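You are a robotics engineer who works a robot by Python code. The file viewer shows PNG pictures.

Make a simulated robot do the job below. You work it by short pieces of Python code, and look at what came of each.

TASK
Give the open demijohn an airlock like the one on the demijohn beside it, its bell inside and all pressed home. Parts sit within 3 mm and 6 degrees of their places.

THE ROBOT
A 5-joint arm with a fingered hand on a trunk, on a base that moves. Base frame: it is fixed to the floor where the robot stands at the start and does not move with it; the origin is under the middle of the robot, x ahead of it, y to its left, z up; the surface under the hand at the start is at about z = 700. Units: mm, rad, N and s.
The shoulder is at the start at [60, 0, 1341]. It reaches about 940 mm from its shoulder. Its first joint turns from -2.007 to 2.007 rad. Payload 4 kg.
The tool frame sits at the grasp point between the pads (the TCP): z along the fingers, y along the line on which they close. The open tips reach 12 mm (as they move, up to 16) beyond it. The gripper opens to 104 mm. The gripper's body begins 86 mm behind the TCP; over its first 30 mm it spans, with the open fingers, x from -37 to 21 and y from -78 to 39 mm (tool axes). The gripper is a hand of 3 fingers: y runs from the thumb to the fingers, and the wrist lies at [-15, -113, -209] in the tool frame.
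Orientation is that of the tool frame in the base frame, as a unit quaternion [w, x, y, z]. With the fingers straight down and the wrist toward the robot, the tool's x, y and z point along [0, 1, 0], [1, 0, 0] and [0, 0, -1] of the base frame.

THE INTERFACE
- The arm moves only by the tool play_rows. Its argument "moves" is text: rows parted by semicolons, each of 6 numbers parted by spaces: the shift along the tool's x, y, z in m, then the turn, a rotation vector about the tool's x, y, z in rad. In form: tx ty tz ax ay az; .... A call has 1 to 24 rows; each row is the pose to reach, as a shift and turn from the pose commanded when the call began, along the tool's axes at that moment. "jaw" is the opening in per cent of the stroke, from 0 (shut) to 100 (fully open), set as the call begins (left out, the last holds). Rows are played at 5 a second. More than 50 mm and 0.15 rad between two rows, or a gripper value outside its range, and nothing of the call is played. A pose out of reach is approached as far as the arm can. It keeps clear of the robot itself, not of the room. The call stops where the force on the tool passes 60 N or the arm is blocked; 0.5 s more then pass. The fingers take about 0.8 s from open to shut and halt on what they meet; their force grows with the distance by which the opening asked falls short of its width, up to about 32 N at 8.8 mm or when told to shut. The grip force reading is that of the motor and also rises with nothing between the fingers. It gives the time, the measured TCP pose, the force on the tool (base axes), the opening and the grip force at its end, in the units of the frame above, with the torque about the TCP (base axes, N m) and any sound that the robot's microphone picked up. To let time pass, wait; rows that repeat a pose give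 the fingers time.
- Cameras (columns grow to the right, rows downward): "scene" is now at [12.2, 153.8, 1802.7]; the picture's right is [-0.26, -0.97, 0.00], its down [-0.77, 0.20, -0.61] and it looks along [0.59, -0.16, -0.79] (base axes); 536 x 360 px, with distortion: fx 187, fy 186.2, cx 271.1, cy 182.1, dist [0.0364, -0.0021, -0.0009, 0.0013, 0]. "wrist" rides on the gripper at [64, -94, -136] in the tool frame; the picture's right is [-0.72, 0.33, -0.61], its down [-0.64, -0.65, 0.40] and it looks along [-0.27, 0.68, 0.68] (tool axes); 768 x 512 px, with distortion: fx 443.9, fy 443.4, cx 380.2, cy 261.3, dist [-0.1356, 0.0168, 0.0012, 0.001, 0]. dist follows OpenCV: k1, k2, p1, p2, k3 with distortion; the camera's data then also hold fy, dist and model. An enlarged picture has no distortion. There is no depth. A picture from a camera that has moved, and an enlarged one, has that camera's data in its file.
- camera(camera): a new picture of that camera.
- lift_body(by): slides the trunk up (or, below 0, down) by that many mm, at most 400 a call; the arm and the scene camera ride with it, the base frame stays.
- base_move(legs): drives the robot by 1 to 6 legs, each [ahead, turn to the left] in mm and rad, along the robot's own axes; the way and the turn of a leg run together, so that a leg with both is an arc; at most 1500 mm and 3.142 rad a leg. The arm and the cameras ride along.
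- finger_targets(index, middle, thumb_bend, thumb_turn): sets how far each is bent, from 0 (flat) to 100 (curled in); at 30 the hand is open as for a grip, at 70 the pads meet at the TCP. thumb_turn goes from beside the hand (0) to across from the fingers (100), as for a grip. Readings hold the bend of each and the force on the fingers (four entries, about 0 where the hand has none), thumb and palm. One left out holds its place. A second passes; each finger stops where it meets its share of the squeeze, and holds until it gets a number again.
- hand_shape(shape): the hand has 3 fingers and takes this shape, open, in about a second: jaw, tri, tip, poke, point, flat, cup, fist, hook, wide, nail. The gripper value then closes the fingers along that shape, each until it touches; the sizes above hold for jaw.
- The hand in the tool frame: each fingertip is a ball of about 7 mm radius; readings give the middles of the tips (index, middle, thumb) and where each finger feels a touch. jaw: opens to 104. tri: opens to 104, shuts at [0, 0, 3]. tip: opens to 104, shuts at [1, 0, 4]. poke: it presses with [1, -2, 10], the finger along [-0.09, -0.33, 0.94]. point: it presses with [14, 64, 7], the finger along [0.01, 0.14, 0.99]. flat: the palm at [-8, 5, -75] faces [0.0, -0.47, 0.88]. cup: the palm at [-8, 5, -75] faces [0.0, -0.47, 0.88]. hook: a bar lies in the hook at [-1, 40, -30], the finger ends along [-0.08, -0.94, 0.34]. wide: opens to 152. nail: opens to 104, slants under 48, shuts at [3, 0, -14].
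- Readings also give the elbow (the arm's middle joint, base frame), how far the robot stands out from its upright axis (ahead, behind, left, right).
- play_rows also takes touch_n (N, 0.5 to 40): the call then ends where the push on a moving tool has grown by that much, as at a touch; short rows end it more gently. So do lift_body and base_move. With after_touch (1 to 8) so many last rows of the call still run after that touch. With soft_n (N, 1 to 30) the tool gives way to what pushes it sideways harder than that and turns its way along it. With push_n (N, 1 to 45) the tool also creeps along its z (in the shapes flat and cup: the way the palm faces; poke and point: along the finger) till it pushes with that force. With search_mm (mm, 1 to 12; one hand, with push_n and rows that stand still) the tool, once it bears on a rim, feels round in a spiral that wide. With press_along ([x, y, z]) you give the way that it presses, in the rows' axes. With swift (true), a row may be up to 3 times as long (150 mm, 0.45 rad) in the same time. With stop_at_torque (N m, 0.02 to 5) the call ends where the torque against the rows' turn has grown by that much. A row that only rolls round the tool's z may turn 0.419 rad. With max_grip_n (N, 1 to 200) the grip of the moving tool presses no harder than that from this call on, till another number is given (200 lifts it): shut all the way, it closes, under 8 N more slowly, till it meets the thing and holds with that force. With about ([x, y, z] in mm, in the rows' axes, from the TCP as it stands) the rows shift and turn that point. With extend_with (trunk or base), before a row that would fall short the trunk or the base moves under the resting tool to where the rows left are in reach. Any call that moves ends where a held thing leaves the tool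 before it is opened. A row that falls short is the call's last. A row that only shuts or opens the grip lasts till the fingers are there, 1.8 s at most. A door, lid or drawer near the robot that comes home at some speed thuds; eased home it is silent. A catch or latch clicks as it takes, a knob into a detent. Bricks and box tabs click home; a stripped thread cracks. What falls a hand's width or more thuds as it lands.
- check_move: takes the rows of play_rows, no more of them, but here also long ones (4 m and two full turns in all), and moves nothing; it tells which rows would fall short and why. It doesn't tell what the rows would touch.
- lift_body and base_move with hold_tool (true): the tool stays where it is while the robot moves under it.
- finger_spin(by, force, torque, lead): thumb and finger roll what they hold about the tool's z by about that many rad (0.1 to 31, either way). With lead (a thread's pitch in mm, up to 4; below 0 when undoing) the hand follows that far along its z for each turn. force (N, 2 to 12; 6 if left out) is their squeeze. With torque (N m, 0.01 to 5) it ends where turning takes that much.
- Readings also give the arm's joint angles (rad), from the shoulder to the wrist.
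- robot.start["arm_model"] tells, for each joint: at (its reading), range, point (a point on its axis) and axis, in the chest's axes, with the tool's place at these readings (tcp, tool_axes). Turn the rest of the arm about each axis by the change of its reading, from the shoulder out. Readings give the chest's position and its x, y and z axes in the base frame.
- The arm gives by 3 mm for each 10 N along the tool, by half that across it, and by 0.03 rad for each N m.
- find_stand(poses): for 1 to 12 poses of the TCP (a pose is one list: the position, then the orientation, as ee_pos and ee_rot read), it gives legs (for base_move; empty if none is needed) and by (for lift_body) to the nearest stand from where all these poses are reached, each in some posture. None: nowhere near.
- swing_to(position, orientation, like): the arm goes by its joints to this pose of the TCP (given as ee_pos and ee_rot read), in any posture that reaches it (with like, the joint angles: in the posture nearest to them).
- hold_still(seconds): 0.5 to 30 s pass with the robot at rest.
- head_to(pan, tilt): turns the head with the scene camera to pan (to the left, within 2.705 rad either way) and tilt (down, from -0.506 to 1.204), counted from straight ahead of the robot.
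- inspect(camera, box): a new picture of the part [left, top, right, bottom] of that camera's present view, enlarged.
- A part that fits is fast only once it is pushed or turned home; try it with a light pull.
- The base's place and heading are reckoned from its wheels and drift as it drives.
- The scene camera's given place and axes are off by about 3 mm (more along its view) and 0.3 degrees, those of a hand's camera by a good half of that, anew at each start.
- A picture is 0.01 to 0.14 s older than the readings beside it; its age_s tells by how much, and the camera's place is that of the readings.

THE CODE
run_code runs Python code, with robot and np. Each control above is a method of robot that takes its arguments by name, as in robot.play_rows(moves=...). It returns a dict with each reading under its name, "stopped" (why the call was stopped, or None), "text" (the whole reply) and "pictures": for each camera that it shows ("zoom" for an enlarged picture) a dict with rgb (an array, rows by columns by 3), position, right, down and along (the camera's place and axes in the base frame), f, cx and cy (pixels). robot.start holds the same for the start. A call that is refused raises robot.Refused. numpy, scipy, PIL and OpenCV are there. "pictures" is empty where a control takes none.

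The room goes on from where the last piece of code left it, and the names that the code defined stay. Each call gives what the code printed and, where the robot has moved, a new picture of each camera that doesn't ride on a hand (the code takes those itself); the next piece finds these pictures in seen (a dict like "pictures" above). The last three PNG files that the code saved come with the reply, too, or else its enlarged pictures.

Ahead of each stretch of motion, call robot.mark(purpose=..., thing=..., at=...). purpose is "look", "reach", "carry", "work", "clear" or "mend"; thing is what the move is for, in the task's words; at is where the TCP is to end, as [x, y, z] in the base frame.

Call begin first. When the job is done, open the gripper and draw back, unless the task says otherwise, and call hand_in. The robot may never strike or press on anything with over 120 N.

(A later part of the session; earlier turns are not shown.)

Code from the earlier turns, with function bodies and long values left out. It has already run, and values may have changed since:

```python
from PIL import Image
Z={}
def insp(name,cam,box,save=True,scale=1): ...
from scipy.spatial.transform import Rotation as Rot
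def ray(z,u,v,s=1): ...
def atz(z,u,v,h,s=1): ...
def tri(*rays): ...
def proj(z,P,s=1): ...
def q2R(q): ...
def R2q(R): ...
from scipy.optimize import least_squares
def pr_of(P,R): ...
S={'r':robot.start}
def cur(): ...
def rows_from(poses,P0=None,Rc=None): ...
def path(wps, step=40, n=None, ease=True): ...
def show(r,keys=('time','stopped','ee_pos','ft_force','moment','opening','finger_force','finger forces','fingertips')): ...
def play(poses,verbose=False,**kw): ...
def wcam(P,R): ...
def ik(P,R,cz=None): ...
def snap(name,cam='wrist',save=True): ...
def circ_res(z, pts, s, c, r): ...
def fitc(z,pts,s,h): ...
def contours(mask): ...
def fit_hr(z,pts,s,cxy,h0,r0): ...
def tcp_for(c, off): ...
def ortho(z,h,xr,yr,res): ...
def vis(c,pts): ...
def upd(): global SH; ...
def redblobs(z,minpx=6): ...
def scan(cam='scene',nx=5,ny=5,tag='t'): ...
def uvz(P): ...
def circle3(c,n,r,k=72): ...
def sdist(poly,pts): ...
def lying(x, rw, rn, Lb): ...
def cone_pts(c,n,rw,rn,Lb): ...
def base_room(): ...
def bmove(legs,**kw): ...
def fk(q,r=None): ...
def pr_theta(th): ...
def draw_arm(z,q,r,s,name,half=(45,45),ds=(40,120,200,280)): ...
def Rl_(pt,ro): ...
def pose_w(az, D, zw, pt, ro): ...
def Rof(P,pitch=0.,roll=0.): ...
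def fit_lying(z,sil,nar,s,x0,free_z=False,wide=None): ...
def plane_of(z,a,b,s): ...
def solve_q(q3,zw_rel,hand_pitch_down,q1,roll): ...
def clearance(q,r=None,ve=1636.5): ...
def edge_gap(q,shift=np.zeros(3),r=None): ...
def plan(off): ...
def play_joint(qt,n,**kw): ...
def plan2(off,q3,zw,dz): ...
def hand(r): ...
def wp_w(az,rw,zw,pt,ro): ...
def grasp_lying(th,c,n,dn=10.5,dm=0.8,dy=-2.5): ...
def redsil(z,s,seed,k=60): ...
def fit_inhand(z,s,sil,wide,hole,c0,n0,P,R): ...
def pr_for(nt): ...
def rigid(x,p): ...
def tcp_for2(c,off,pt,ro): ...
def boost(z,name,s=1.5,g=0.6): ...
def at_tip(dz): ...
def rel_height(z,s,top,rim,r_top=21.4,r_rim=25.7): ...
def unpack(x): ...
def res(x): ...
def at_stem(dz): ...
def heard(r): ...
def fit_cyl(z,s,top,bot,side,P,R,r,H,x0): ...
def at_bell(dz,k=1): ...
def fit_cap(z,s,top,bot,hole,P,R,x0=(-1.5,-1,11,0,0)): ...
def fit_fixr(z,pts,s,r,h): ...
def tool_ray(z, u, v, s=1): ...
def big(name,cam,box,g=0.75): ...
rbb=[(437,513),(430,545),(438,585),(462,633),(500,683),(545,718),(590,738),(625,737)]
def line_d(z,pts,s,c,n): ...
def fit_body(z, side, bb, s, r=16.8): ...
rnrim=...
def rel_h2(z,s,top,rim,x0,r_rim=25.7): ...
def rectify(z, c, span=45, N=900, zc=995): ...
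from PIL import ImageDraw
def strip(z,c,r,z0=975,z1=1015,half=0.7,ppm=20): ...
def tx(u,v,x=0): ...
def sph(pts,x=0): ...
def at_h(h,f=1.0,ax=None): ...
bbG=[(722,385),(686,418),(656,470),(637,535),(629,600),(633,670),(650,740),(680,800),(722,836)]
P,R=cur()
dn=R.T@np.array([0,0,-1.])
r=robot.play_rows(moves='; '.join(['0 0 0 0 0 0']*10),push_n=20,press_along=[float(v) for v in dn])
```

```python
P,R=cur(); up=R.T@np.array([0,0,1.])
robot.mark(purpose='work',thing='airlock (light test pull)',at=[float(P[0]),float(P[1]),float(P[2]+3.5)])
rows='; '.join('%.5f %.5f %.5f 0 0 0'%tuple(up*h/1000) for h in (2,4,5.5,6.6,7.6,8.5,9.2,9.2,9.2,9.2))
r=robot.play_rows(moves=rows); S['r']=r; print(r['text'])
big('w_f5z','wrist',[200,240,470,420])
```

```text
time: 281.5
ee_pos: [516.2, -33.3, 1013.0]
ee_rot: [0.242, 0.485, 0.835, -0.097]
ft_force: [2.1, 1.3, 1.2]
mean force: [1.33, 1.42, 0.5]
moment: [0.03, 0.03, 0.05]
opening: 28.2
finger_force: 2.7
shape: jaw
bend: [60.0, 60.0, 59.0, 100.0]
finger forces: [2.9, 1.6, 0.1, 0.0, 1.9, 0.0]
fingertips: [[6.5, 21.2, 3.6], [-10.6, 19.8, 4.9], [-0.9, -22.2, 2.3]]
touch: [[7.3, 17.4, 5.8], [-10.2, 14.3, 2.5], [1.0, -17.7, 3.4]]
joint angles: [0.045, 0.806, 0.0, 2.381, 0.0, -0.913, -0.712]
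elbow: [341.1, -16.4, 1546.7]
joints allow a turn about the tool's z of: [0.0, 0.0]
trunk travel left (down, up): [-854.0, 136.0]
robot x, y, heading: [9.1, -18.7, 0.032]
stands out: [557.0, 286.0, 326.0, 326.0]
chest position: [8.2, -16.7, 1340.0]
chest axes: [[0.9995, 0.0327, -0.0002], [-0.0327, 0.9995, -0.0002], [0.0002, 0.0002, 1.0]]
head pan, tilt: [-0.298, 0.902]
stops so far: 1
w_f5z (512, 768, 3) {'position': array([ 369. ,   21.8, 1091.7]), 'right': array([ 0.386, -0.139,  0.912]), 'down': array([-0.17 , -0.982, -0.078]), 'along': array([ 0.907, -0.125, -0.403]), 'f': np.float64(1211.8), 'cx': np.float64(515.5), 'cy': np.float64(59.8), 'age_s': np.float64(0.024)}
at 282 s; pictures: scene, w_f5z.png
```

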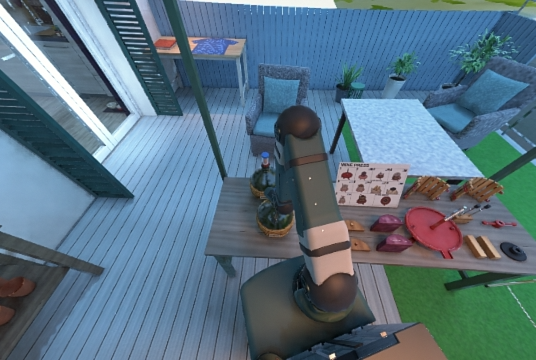

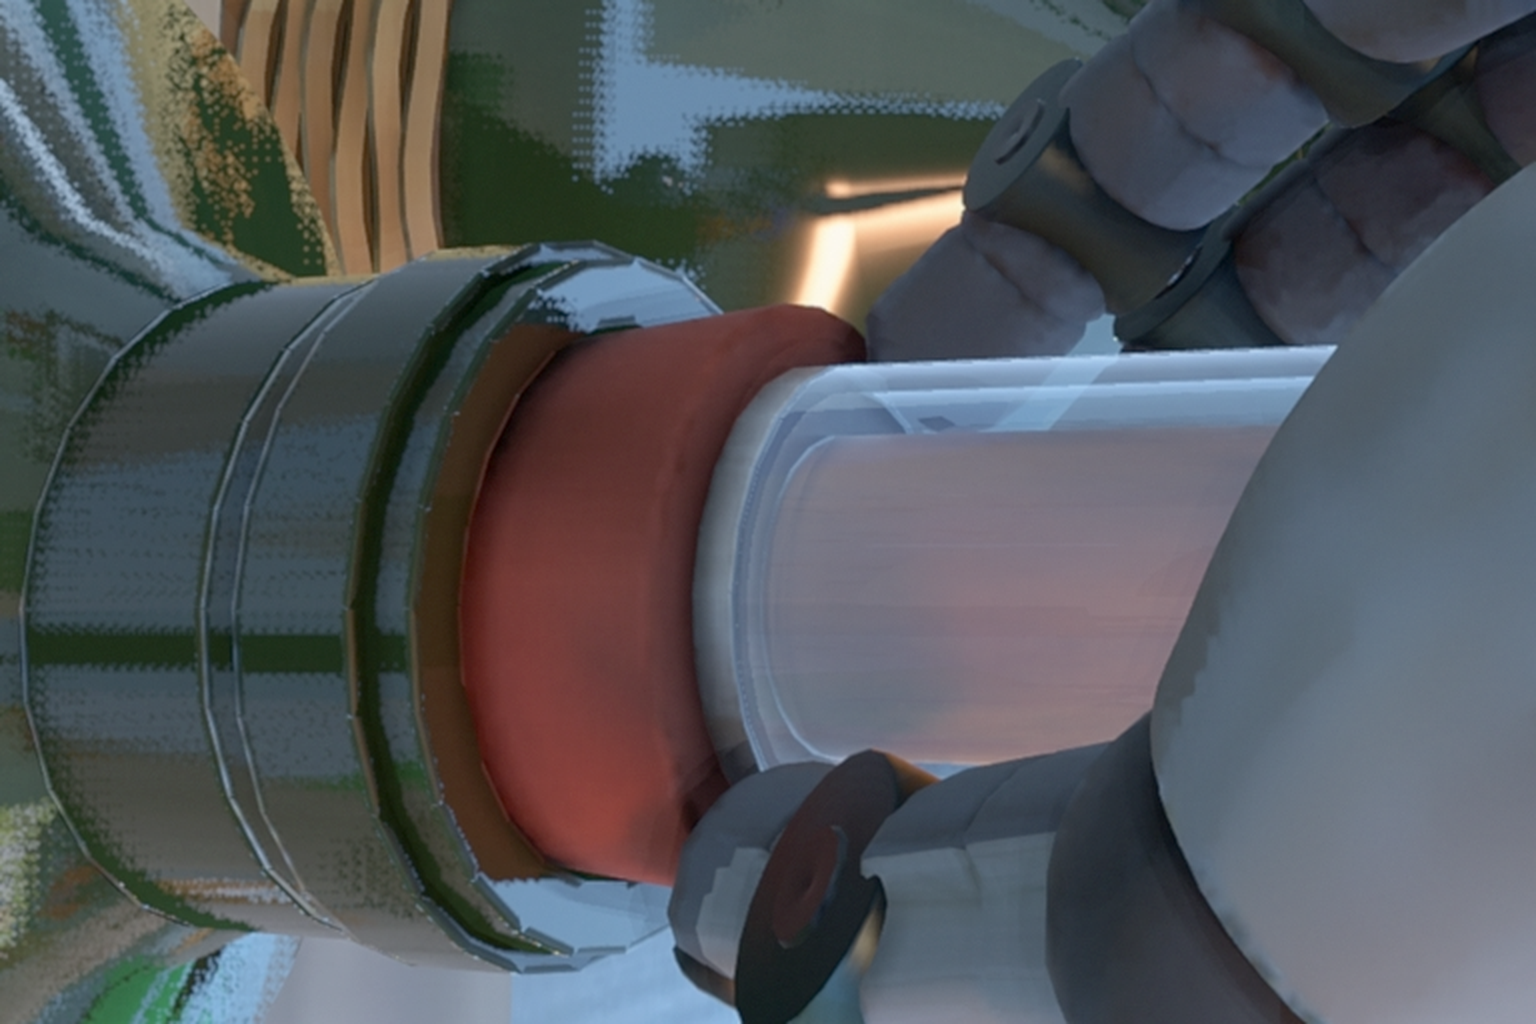

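```python
P,R=cur(); up=R.T@np.array([0,0,1.]); side=R.T@np.array([0.3,0.4,0])/1000
rows='; '.join('%.5f %.5f %.5f 0 0 0'%tuple(up*h/1000+side) for h in (0.6,1.2,1.8,2.4,3.0,3.0,3.0,3.0))
r=robot.play_rows(moves=rows,touch_n=3.0); S['r']=r; print(r['text'])
big('w_f6z','wrist',[200,240,470,420])
```

```text
time: 283.7
ee_pos: [516.8, -33.4, 1013.6]
ee_rot: [0.242, 0.485, 0.835, -0.097]
ft_force: [0.3, -0.5, -0.8]
mean force: [0.03, -0.43, 0.22]
moment: [-0.01, 0.0, 0.02]
opening: 27.5
finger_force: 2.4
shape: jaw
bend: [60.0, 60.0, 59.0, 100.0]
finger forces: [1.0, 1.1, 0.0, 0.1, 2.3, 0.0]
fingertips: [[6.0, 20.1, 3.2], [-10.5, 18.4, 4.0], [-0.2, -23.5, 3.1]]
touch: [[5.1, 15.2, 4.2], [-9.2, 12.8, 3.5], [0.2, -17.8, 2.6]]
joint angles: [0.044, 0.799, 0.0, 2.381, 0.0, -0.904, -0.71]
elbow: [337.1, -20.2, 1549.0]
joints allow a turn about the tool's z of: [0.0, 0.0]
trunk travel left (down, up): [-854.0, 136.0]
robot x, y, heading: [9.1, -18.7, 0.032]
stands out: [558.0, 286.0, 326.0, 326.0]
chest position: [8.2, -16.9, 1340.0]
chest axes: [[0.9995, 0.0326, -0.0002], [-0.0326, 0.9995, 0.0], [0.0002, 0.0, 1.0]]
head pan, tilt: [-0.298, 0.902]
stops so far: 1
w_f6z (512, 768, 3) {'position': array([ 370.2,   22.7, 1092.7]), 'right': array([ 0.39, -0.14,  0.91]), 'down': array([-0.169, -0.983, -0.078]), 'along': array([ 0.905, -0.123, -0.407]), 'f': np.float64(1211.8), 'cx': np.float64(515.5), 'cy': np.float64(59.8), 'age_s': np.float64(0.031)}
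at 284 s; pictures: scene, w_f6z.png
```

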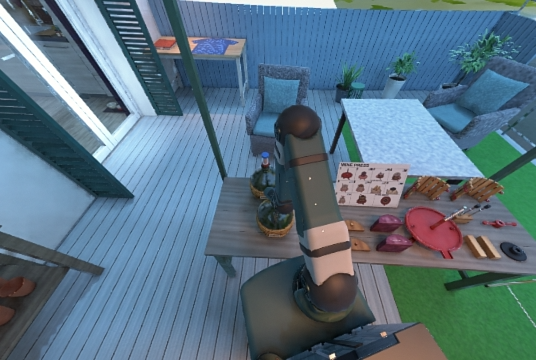

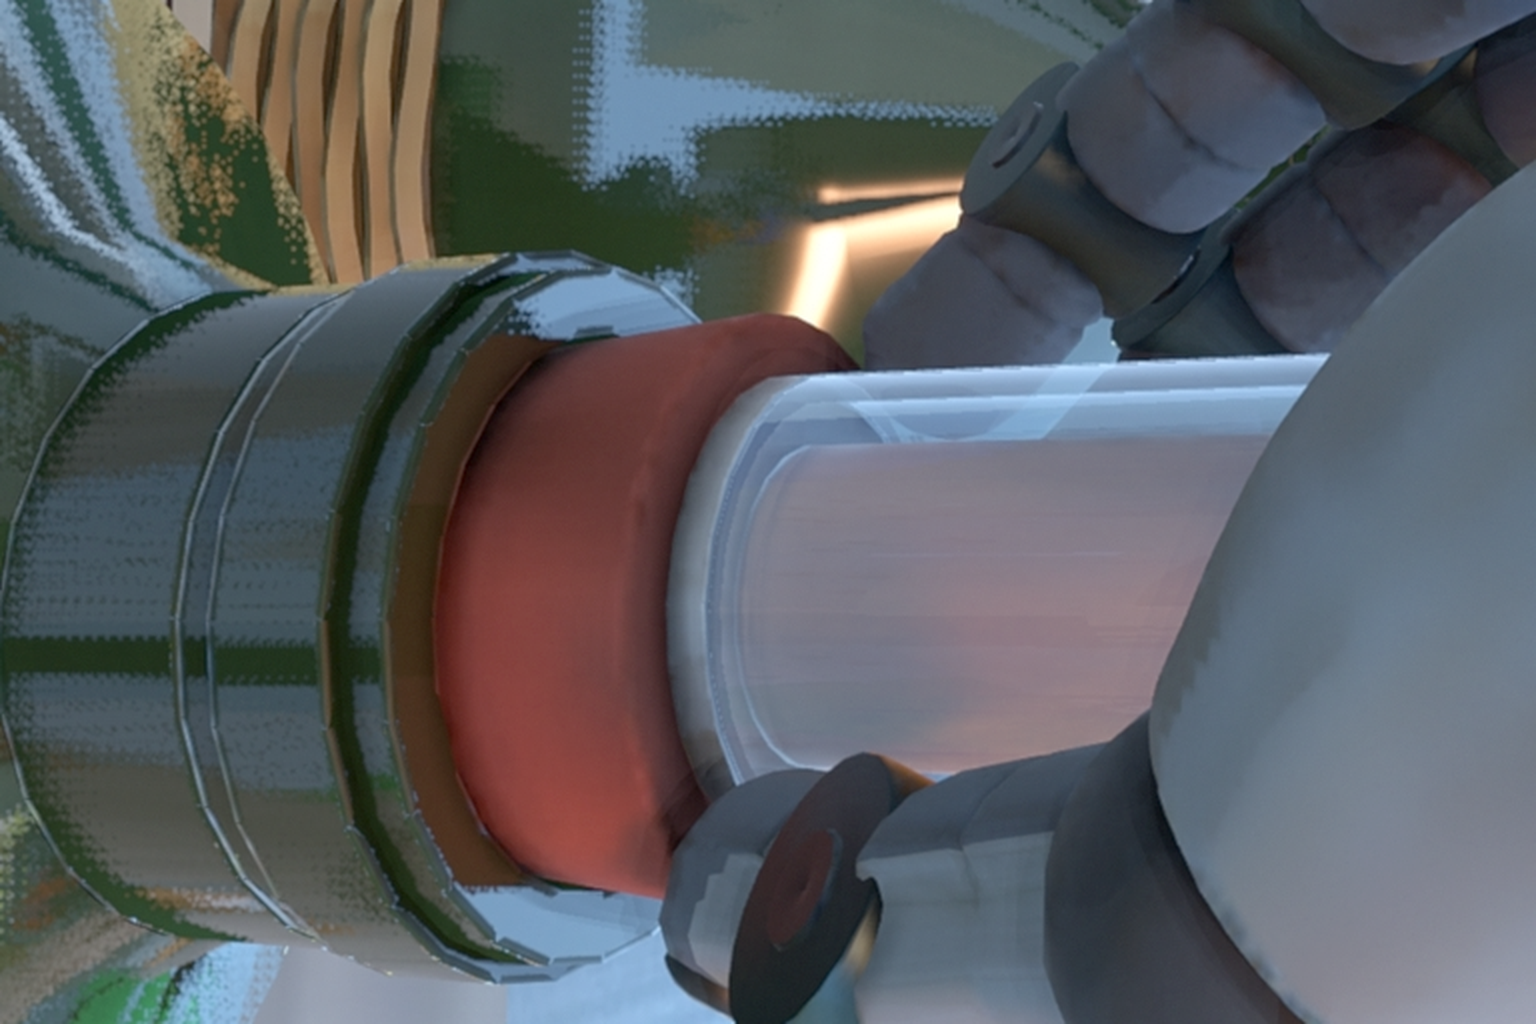

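```python
z=Z['w_f6z']
nH=[(550,272),(490,318),(432,415),(398,520),(385,620),(390,720),(413,812),(450,885),(497,935)]
so=least_squares(lambda x:circ_res(z,nH,2,np.array(x),25.7),[517,-33,987]); cN=so.x; print('neck',cN,np.std(so.fun))
sideH=[(810,374),(950,368),(1150,360),(1320,354)]
bbH=[(765,380),(727,412),(695,465),(675,535),(667,605),(670,675),(685,745),(708,795)]
print('body foot',fit_hr(z,bbH,2,cN[:2],1002,16.9), 'free',least_squares(lambda x:circ_res(z,bbH,2,np.array(x),16.9),[517,-33,1002]).x)
bellH=[(800,448),(770,475),(748,530),(738,600),(740,660),(755,720),(785,760)]
print('bell foot',fit_hr(z,bellH,2,cN[:2],1005,11.3))
zr=Z['w_c6r']; so=least_squares(lambda x:circ_res(zr,rnrim,2,np.array(x),25.7),[780,-44,985]); cR=so.x; print('ref neck',cR)
print('ref body foot',fit_hr(zr,rbb,2,cR[:2],1001,16.9))
bellR=[(497,522),(487,548),(495,585),(520,625),(555,660),(595,678),(625,676)]
print('ref bell foot',fit_hr(zr,bellR,2,cR[:2],1005,11.3))
print('loose before: body foot',fit_hr(Z['w_f1z'],bbG,2,[516.58,-32.56],1002,16.9),'neck 984.82')
ims=[]
for nme,c in [('w_f1z',(516.58,-32.56,984.82)),('w_f6z',cN),('w_c6r',cR)]:
    im,el,D=rectify(Z[nme],c[:2],36,900,c[2]+16); I=Image.fromarray(im[:,110:790]); ImageDraw.Draw(I).text((5,5),'%s el %.1f D %.0f'%(nme,el,D),fill=(255,255,0)); ims.append(np.array(I))
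Image.fromarray(np.hstack(ims)).save('cmp.png')
```

```text
neck [517.587 -31.441 985.976] 0.13933341358809703
body foot (array([1001.959,   16.599]), np.float64(0.06489520309834929)) free [ 519.432  -32.22  1000.87 ]
bell foot (array([1004.426,   11.716]), np.float64(0.08734541134396974))
ref neck [780.091 -44.124 985.202]
ref body foot (array([1001.651,   17.257]), np.float64(0.10805707525470616))
ref bell foot (array([1004.745,   11.418]), np.float64(0.12515384910173388))
loose before: body foot (array([1002.153,   16.824]), np.float64(0.15822863450425184)) neck 984.82
at 284 s; pictures: none, as the robot has not moved
```

```python
P,R=cur()
robot.mark(purpose='clear',thing='airlock',at=[470.,-30.,1150.])
r=robot.play_rows(moves='0 0 0 0 0 0',jaw=64); S['r']=r; hand(r); print(heard(r))
assert r['opening']>55
upd(); P,R=cur(); (p0,r0),_=pr_of(P,R)
ps=[(P+[0,0,h],R) for h in (8,26,50,76,100)]
for q in [(P[0]-10,P[1]+1,1134),(P[0]-28,P[1]+2,1146),(P[0]-42,P[1]+3,1150)]:
    ps.append((np.array(q),Rof(q,p0,r0)))
print([round(ik(p,R_)[1]) for p,R_ in ps])
cm=robot.check_move(moves=rows_from(ps))['text']; print(cm)
```

```text
{'time': 285.5, 'bend': [45.0, 44.0, 47.0, 99.0], 'finger forces': [0.0, 0.0, 0.1, 0.0, 0.0, 0.0], 'fingertips': [[6.1, 39.6, 4.3], [-11.1, 40.1, 4.0], [0.8, -41.2, 3.3]], 'touch': None, 'finger_force': 0.1, 'opening': 63.5}
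[]
[324, 317, 309, 301, 297, 285, 266, 251]
would fall short: row 7, 8 (row 7: joint 3 at its end (1 is at the shoulder); short by 6.0 mm and 0.0 rad; the last pose is in reach with the trunk moved by 100.0 mm; with extend_with the robot looks for a place from which the rows are in reach)
fingertips at the last pose, as now bent (base frame): [[508.0, -5.0, 1146.0], [515.0, -18.0, 1155.0], [441.0, -51.0, 1144.0]]
at 286 s; pictures: scene
```

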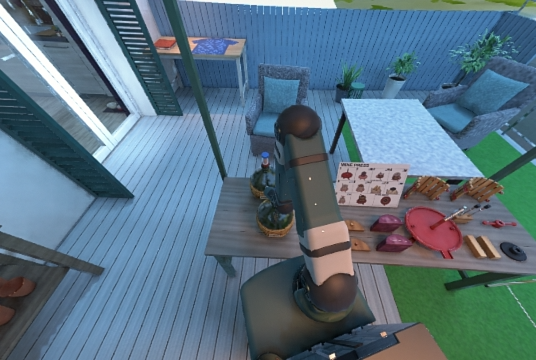

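```python
P,R=cur()
ps=[(P+[0,0,h],R) for h in (8,26,50,76,98)]
for q,f in [((516,-35,1130),0.86),((514,-42,1146),0.68),((511,-53,1158),0.5),((508,-66,1166),0.32),((505,-78,1171),0.14),((503,-86,1173),0.0)]:
    ps.append((np.array(q,float),Rof(q,p0*f,r0*f)))
print([round(ik(p,R_)[1]) for p,R_ in ps])
cm=robot.check_move(moves=rows_from(ps))['text']; print(cm)
if cm.startswith('every row'):
    robot.mark(purpose='clear',thing='airlock',at=[503.,-86.,1173.])
    r=play(ps); hand(r); print(heard(r))
    zw=snap('w_g0','wrist',True)
    zs=snap('s_g0','scene',False); u,v=proj(zs,[[640,-36,1000]])[0]
    insp('s_g0z','scene',[int(u-54),int(v-36),int(u+54),int(v+36)],True,2)
    print(proj(zw,[[517.6,-32.5,1035],[780,-44,1035]]))
```

```text
[324, 317, 309, 301, 297, 300, 305, 311, 318, 325, 330]
every row is in reach
fingertips at the last pose, as now bent (base frame): [[543.0, -87.0, 1169.0], [540.0, -104.0, 1169.0], [463.0, -77.0, 1170.0]]
Traceback (most recent call last):
  File "code177", line 9, in <module>
    r=play(ps); hand(r); print(heard(r))
  File "code6", line 50, in play
    r=robot.play_rows(moves=rows_from(poses),**kw); S['r']=r
Refused: row 7 steps farther than a row can; nothing moved
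at 286 s; pictures: scene
```

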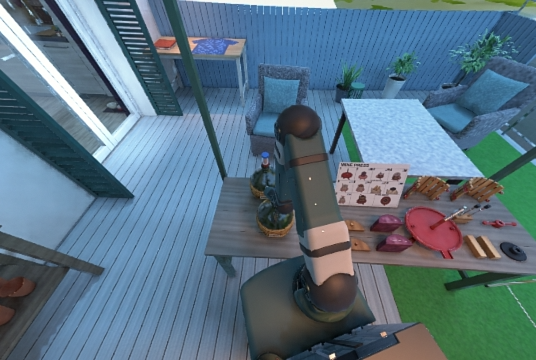

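```python
P,R=cur()
ps=[(P+[0,0,h],R) for h in (8,26,50,76,98)]
for q,f in [((516,-35,1130),0.88),((514,-41,1145),0.73),((512,-50,1156),0.58),((509,-61,1164),0.43),((506,-72,1169),0.28),((504,-81,1172),0.13),((503,-86,1173),0.0)]:
    ps.append((np.array(q,float),Rof(q,p0*f,r0*f)))
print([round(np.linalg.norm(Rot.from_matrix(a[1].T@b[1]).as_rotvec()),3) for a,b in zip(ps,ps[1:])])
r=play(ps); hand(r); print(heard(r))
zw=snap('w_g0','wrist',True)
zs=snap('s_g0','scene',False); u,v=proj(zs,[[640,-36,1000]])[0]
insp('s_g0z','scene',[int(u-54),int(v-36),int(u+54),int(v+36)],True,2)
print(proj(zw,[[517.6,-32.5,1035],[780,-44,1035]]))
```

```text
[np.float64(0.0), np.float64(0.0), np.float64(0.0), np.float64(0.0), np.float64(0.098), np.float64(0.128), np.float64(0.134), np.float64(0.138), np.float64(0.139), np.float64(0.135), np.float64(0.112)]
time=288.4; stopped=None; ee_pos=[501.4, -85.6, 1173.2]; ft_force=[-0.1, 0.4, -1.1]; moment=[0.0, 0.03, 0.0]; opening=63.5; finger_force=0.1; finger forces=[0.0, 0.1, 0.0, 0.1, 0.0, 0.0]; fingertips=[[6.1, 39.6, 4.3], [-11.1, 40.1, 4.0], [0.8, -41.2, 3.3]]
  tool z [-0.002  0.006 -1.   ] y [ 0.98  -0.198 -0.003] chest z 1340.0
{'time': 288.4, 'bend': [45.0, 44.0, 47.0, 99.0], 'finger forces': [0.0, 0.1, 0.0, 0.1, 0.0, 0.0], 'fingertips': [[6.1, 39.6, 4.3], [-11.1, 40.1, 4.0], [0.8, -41.2, 3.3]], 'touch': None, 'finger_force': 0.1, 'opening': 63.5}
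[]
s_g0z (357, 536, 3) {'position': array([  16.2,  133.2, 1803.7]), 'right': array([-0.263, -0.965,  0.   ]), 'down': array([-0.757,  0.206, -0.62 ]), 'along': array([ 0.598, -0.163, -0.784]), 'f': np.float64(925.2), 'cx': np.float64(273.6), 'cy': np.float64(188.9), 'age_s': np.float64(0.051)}
[[164.538 349.975]
 [304.059 114.85 ]]
at 288 s; pictures: scene, w_g0.png, s_g0z.png
```

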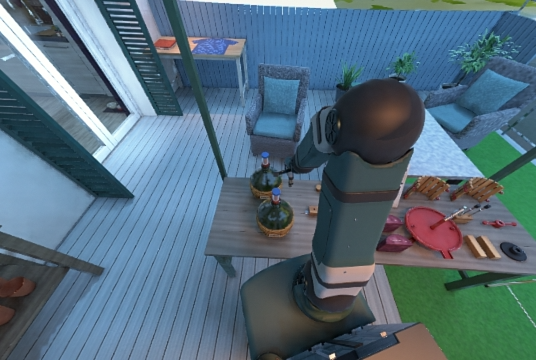

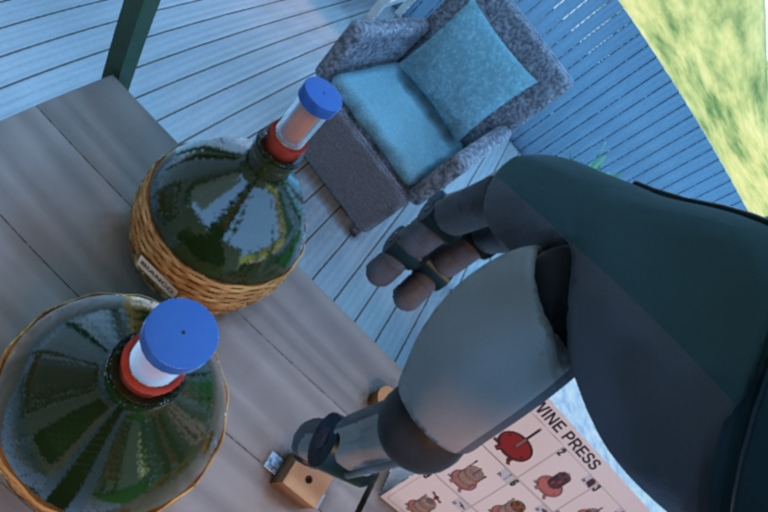

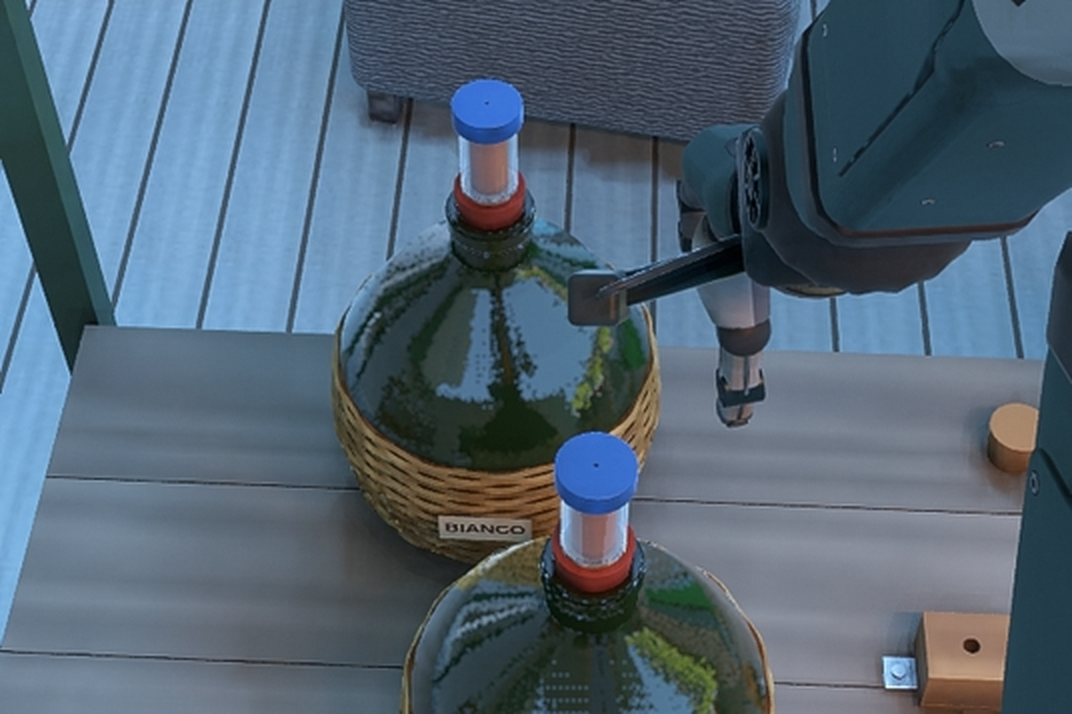

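```python
big('w_g1','wrist',[80,288,260,408])
big('w_g2','wrist',[215,62,395,182])
```

```text
w_g1 (512, 768, 3) {'position': array([ 423.8,   -4.8, 1309.9]), 'right': array([ 0.178, -0.772,  0.61 ]), 'down': array([-0.767, -0.497, -0.405]), 'along': array([ 0.616, -0.396, -0.681]), 'f': np.float64(1649.3), 'cx': np.float64(1219.7), 'cy': np.float64(-91.6), 'age_s': np.float64(0.029)}
w_g2 (512, 768, 3) {'position': array([ 423.8,   -4.8, 1309.9]), 'right': array([ 0.178, -0.772,  0.61 ]), 'down': array([-0.767, -0.497, -0.405]), 'along': array([ 0.616, -0.396, -0.681]), 'f': np.float64(1739.6), 'cx': np.float64(695.7), 'cy': np.float64(824.5), 'age_s': np.float64(0.029)}
at 288 s; pictures: w_g1.png, w_g2.png
```

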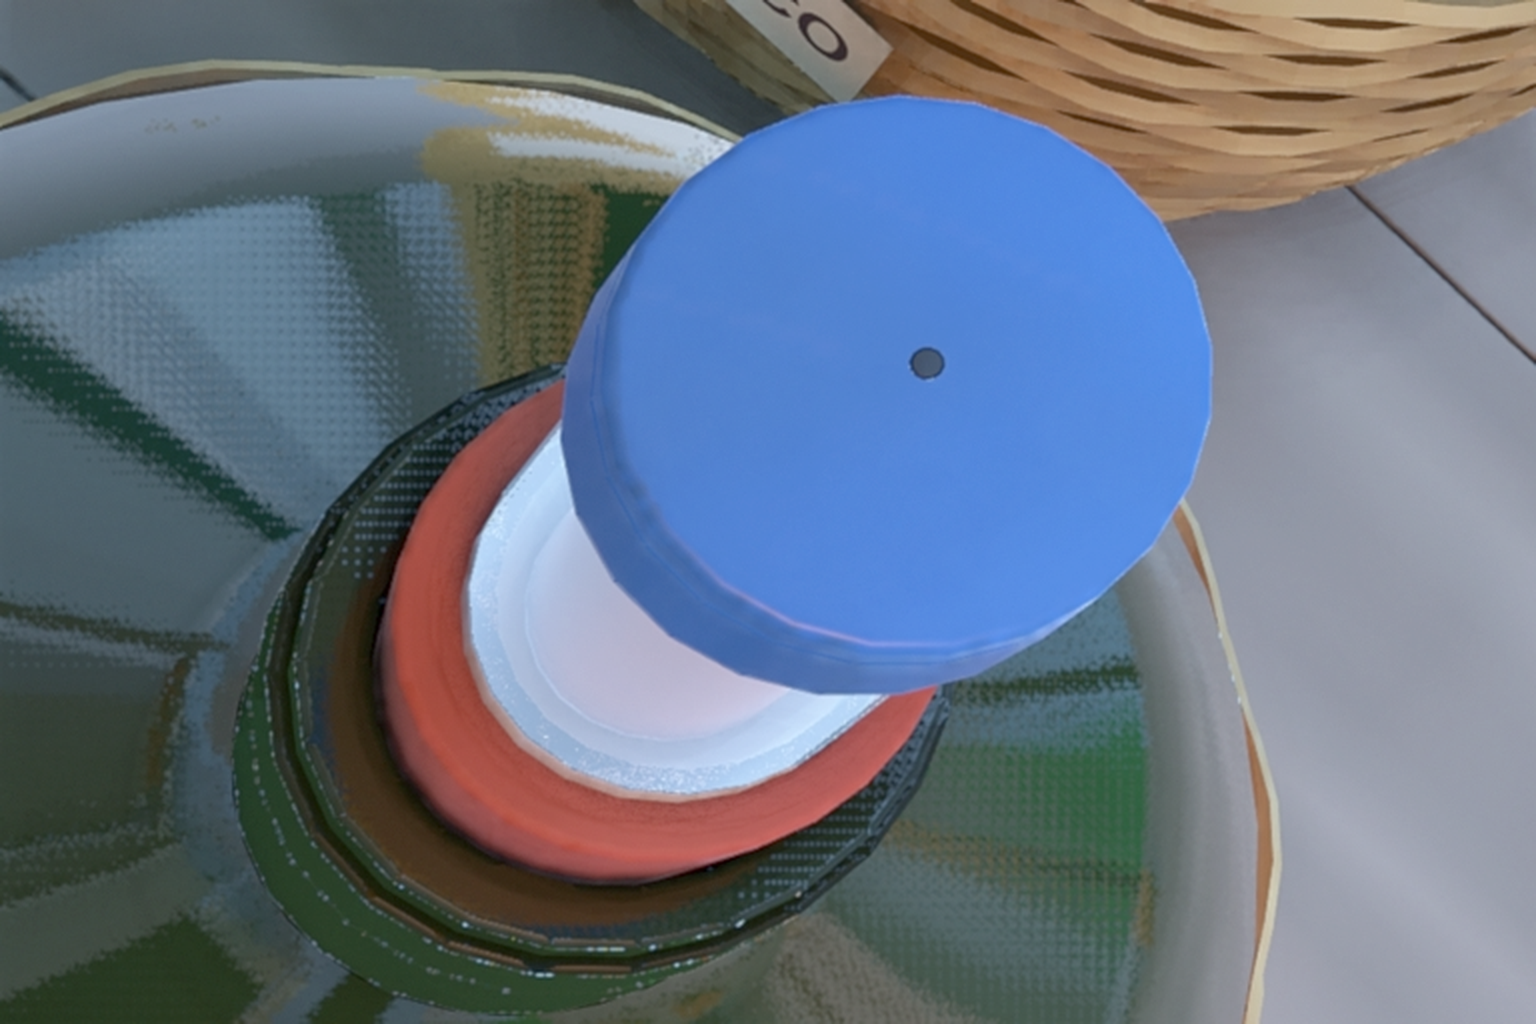

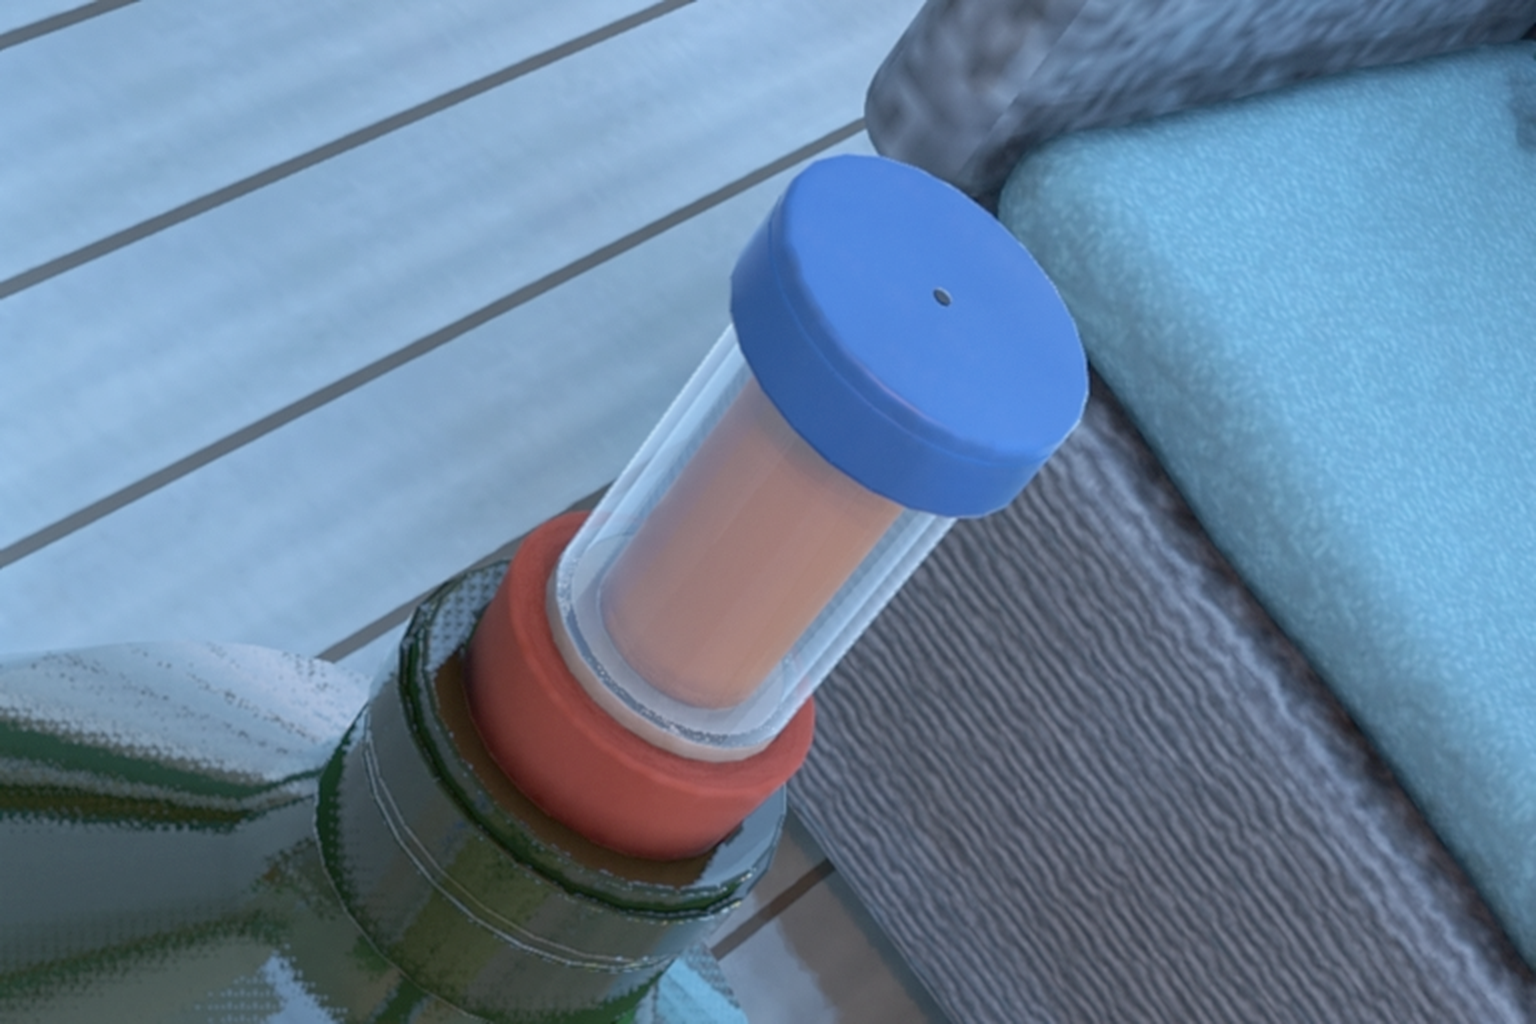

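```python
z=Z['w_g1']
nK=[(405,462),(345,520),(305,585),(292,665),(300,745),(330,822),(385,888),(455,932),(540,950),(630,950),(720,930),(800,892)]
cN=least_squares(lambda x:circ_res(z,nK,2,np.array(x),25.7),[517,-33,987]).x
hole=np.array([927,363.])
cap=atz(z,*hole,1068.0,2); neck=fitc(z,nK,2,986.0)[0]
print('neck',cN,neck,'cap hole',cap,'offset',cap[:2]-neck[:2])
zs=Z['s_g0z']
o1,d1=ray(z,*hole,2); o2,d2=ray(Z['w_f0z'],1082,649,2)
zr=Z['w_g2']
print('ref hole',tri(ray(zr,942,297,2),ray(Z['w_c6r'],963,238.5,2)))
print('mine hole (wrist+scene)',tri(ray(z,*hole,2),ray(zs,596,465,2)))
print('ref hole (wrist+scene)',tri(ray(zr,942,297,2),ray(zs,487,102.5,2)))
topK=[(828,105),(900,96),(975,103),(1048,128),(1112,170),(1164,225),(1197,287),(1212,353),(1209,423),(1188,490),(1150,548)]
print('cap by size',least_squares(lambda x:circ_res(z,topK,2,np.array(x),20.46),[517,-33,1068]).x)
topR=[(815,162),(848,154),(885,158),(930,175),(978,205),(1020,243),(1055,285),(1078,330),(1088,372),(1086,408)]
print('ref cap by size',least_squares(lambda x:circ_res(zr,topR,2,np.array(x),20.46),[780,-44,1068]).x)
```

```text
neck [518.9   -33.723 981.387] [517.559 -33.316  25.325] cap hole [ 519.682  -33.932 1068.   ] offset [ 2.123 -0.616]
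ref hole (array([ 787.672,  -46.263, 1064.388]), [0.5897320813694701, 0.5897320813694232])
mine hole (wrist+scene) (array([ 523.682,  -32.587, 1059.972]), [2.4521836420910894, 2.452183642091219])
ref hole (wrist+scene) (array([ 790.818,  -44.346, 1060.461]), [3.05221027954541, 3.0522102795452772])
cap by size [ 519.178  -33.82  1068.452]
ref cap by size [ 783.16   -46.466 1066.517]
at 288 s; pictures: none, as the robot has not moved
```

Request:
hand_in()

```text
Handed in.
```

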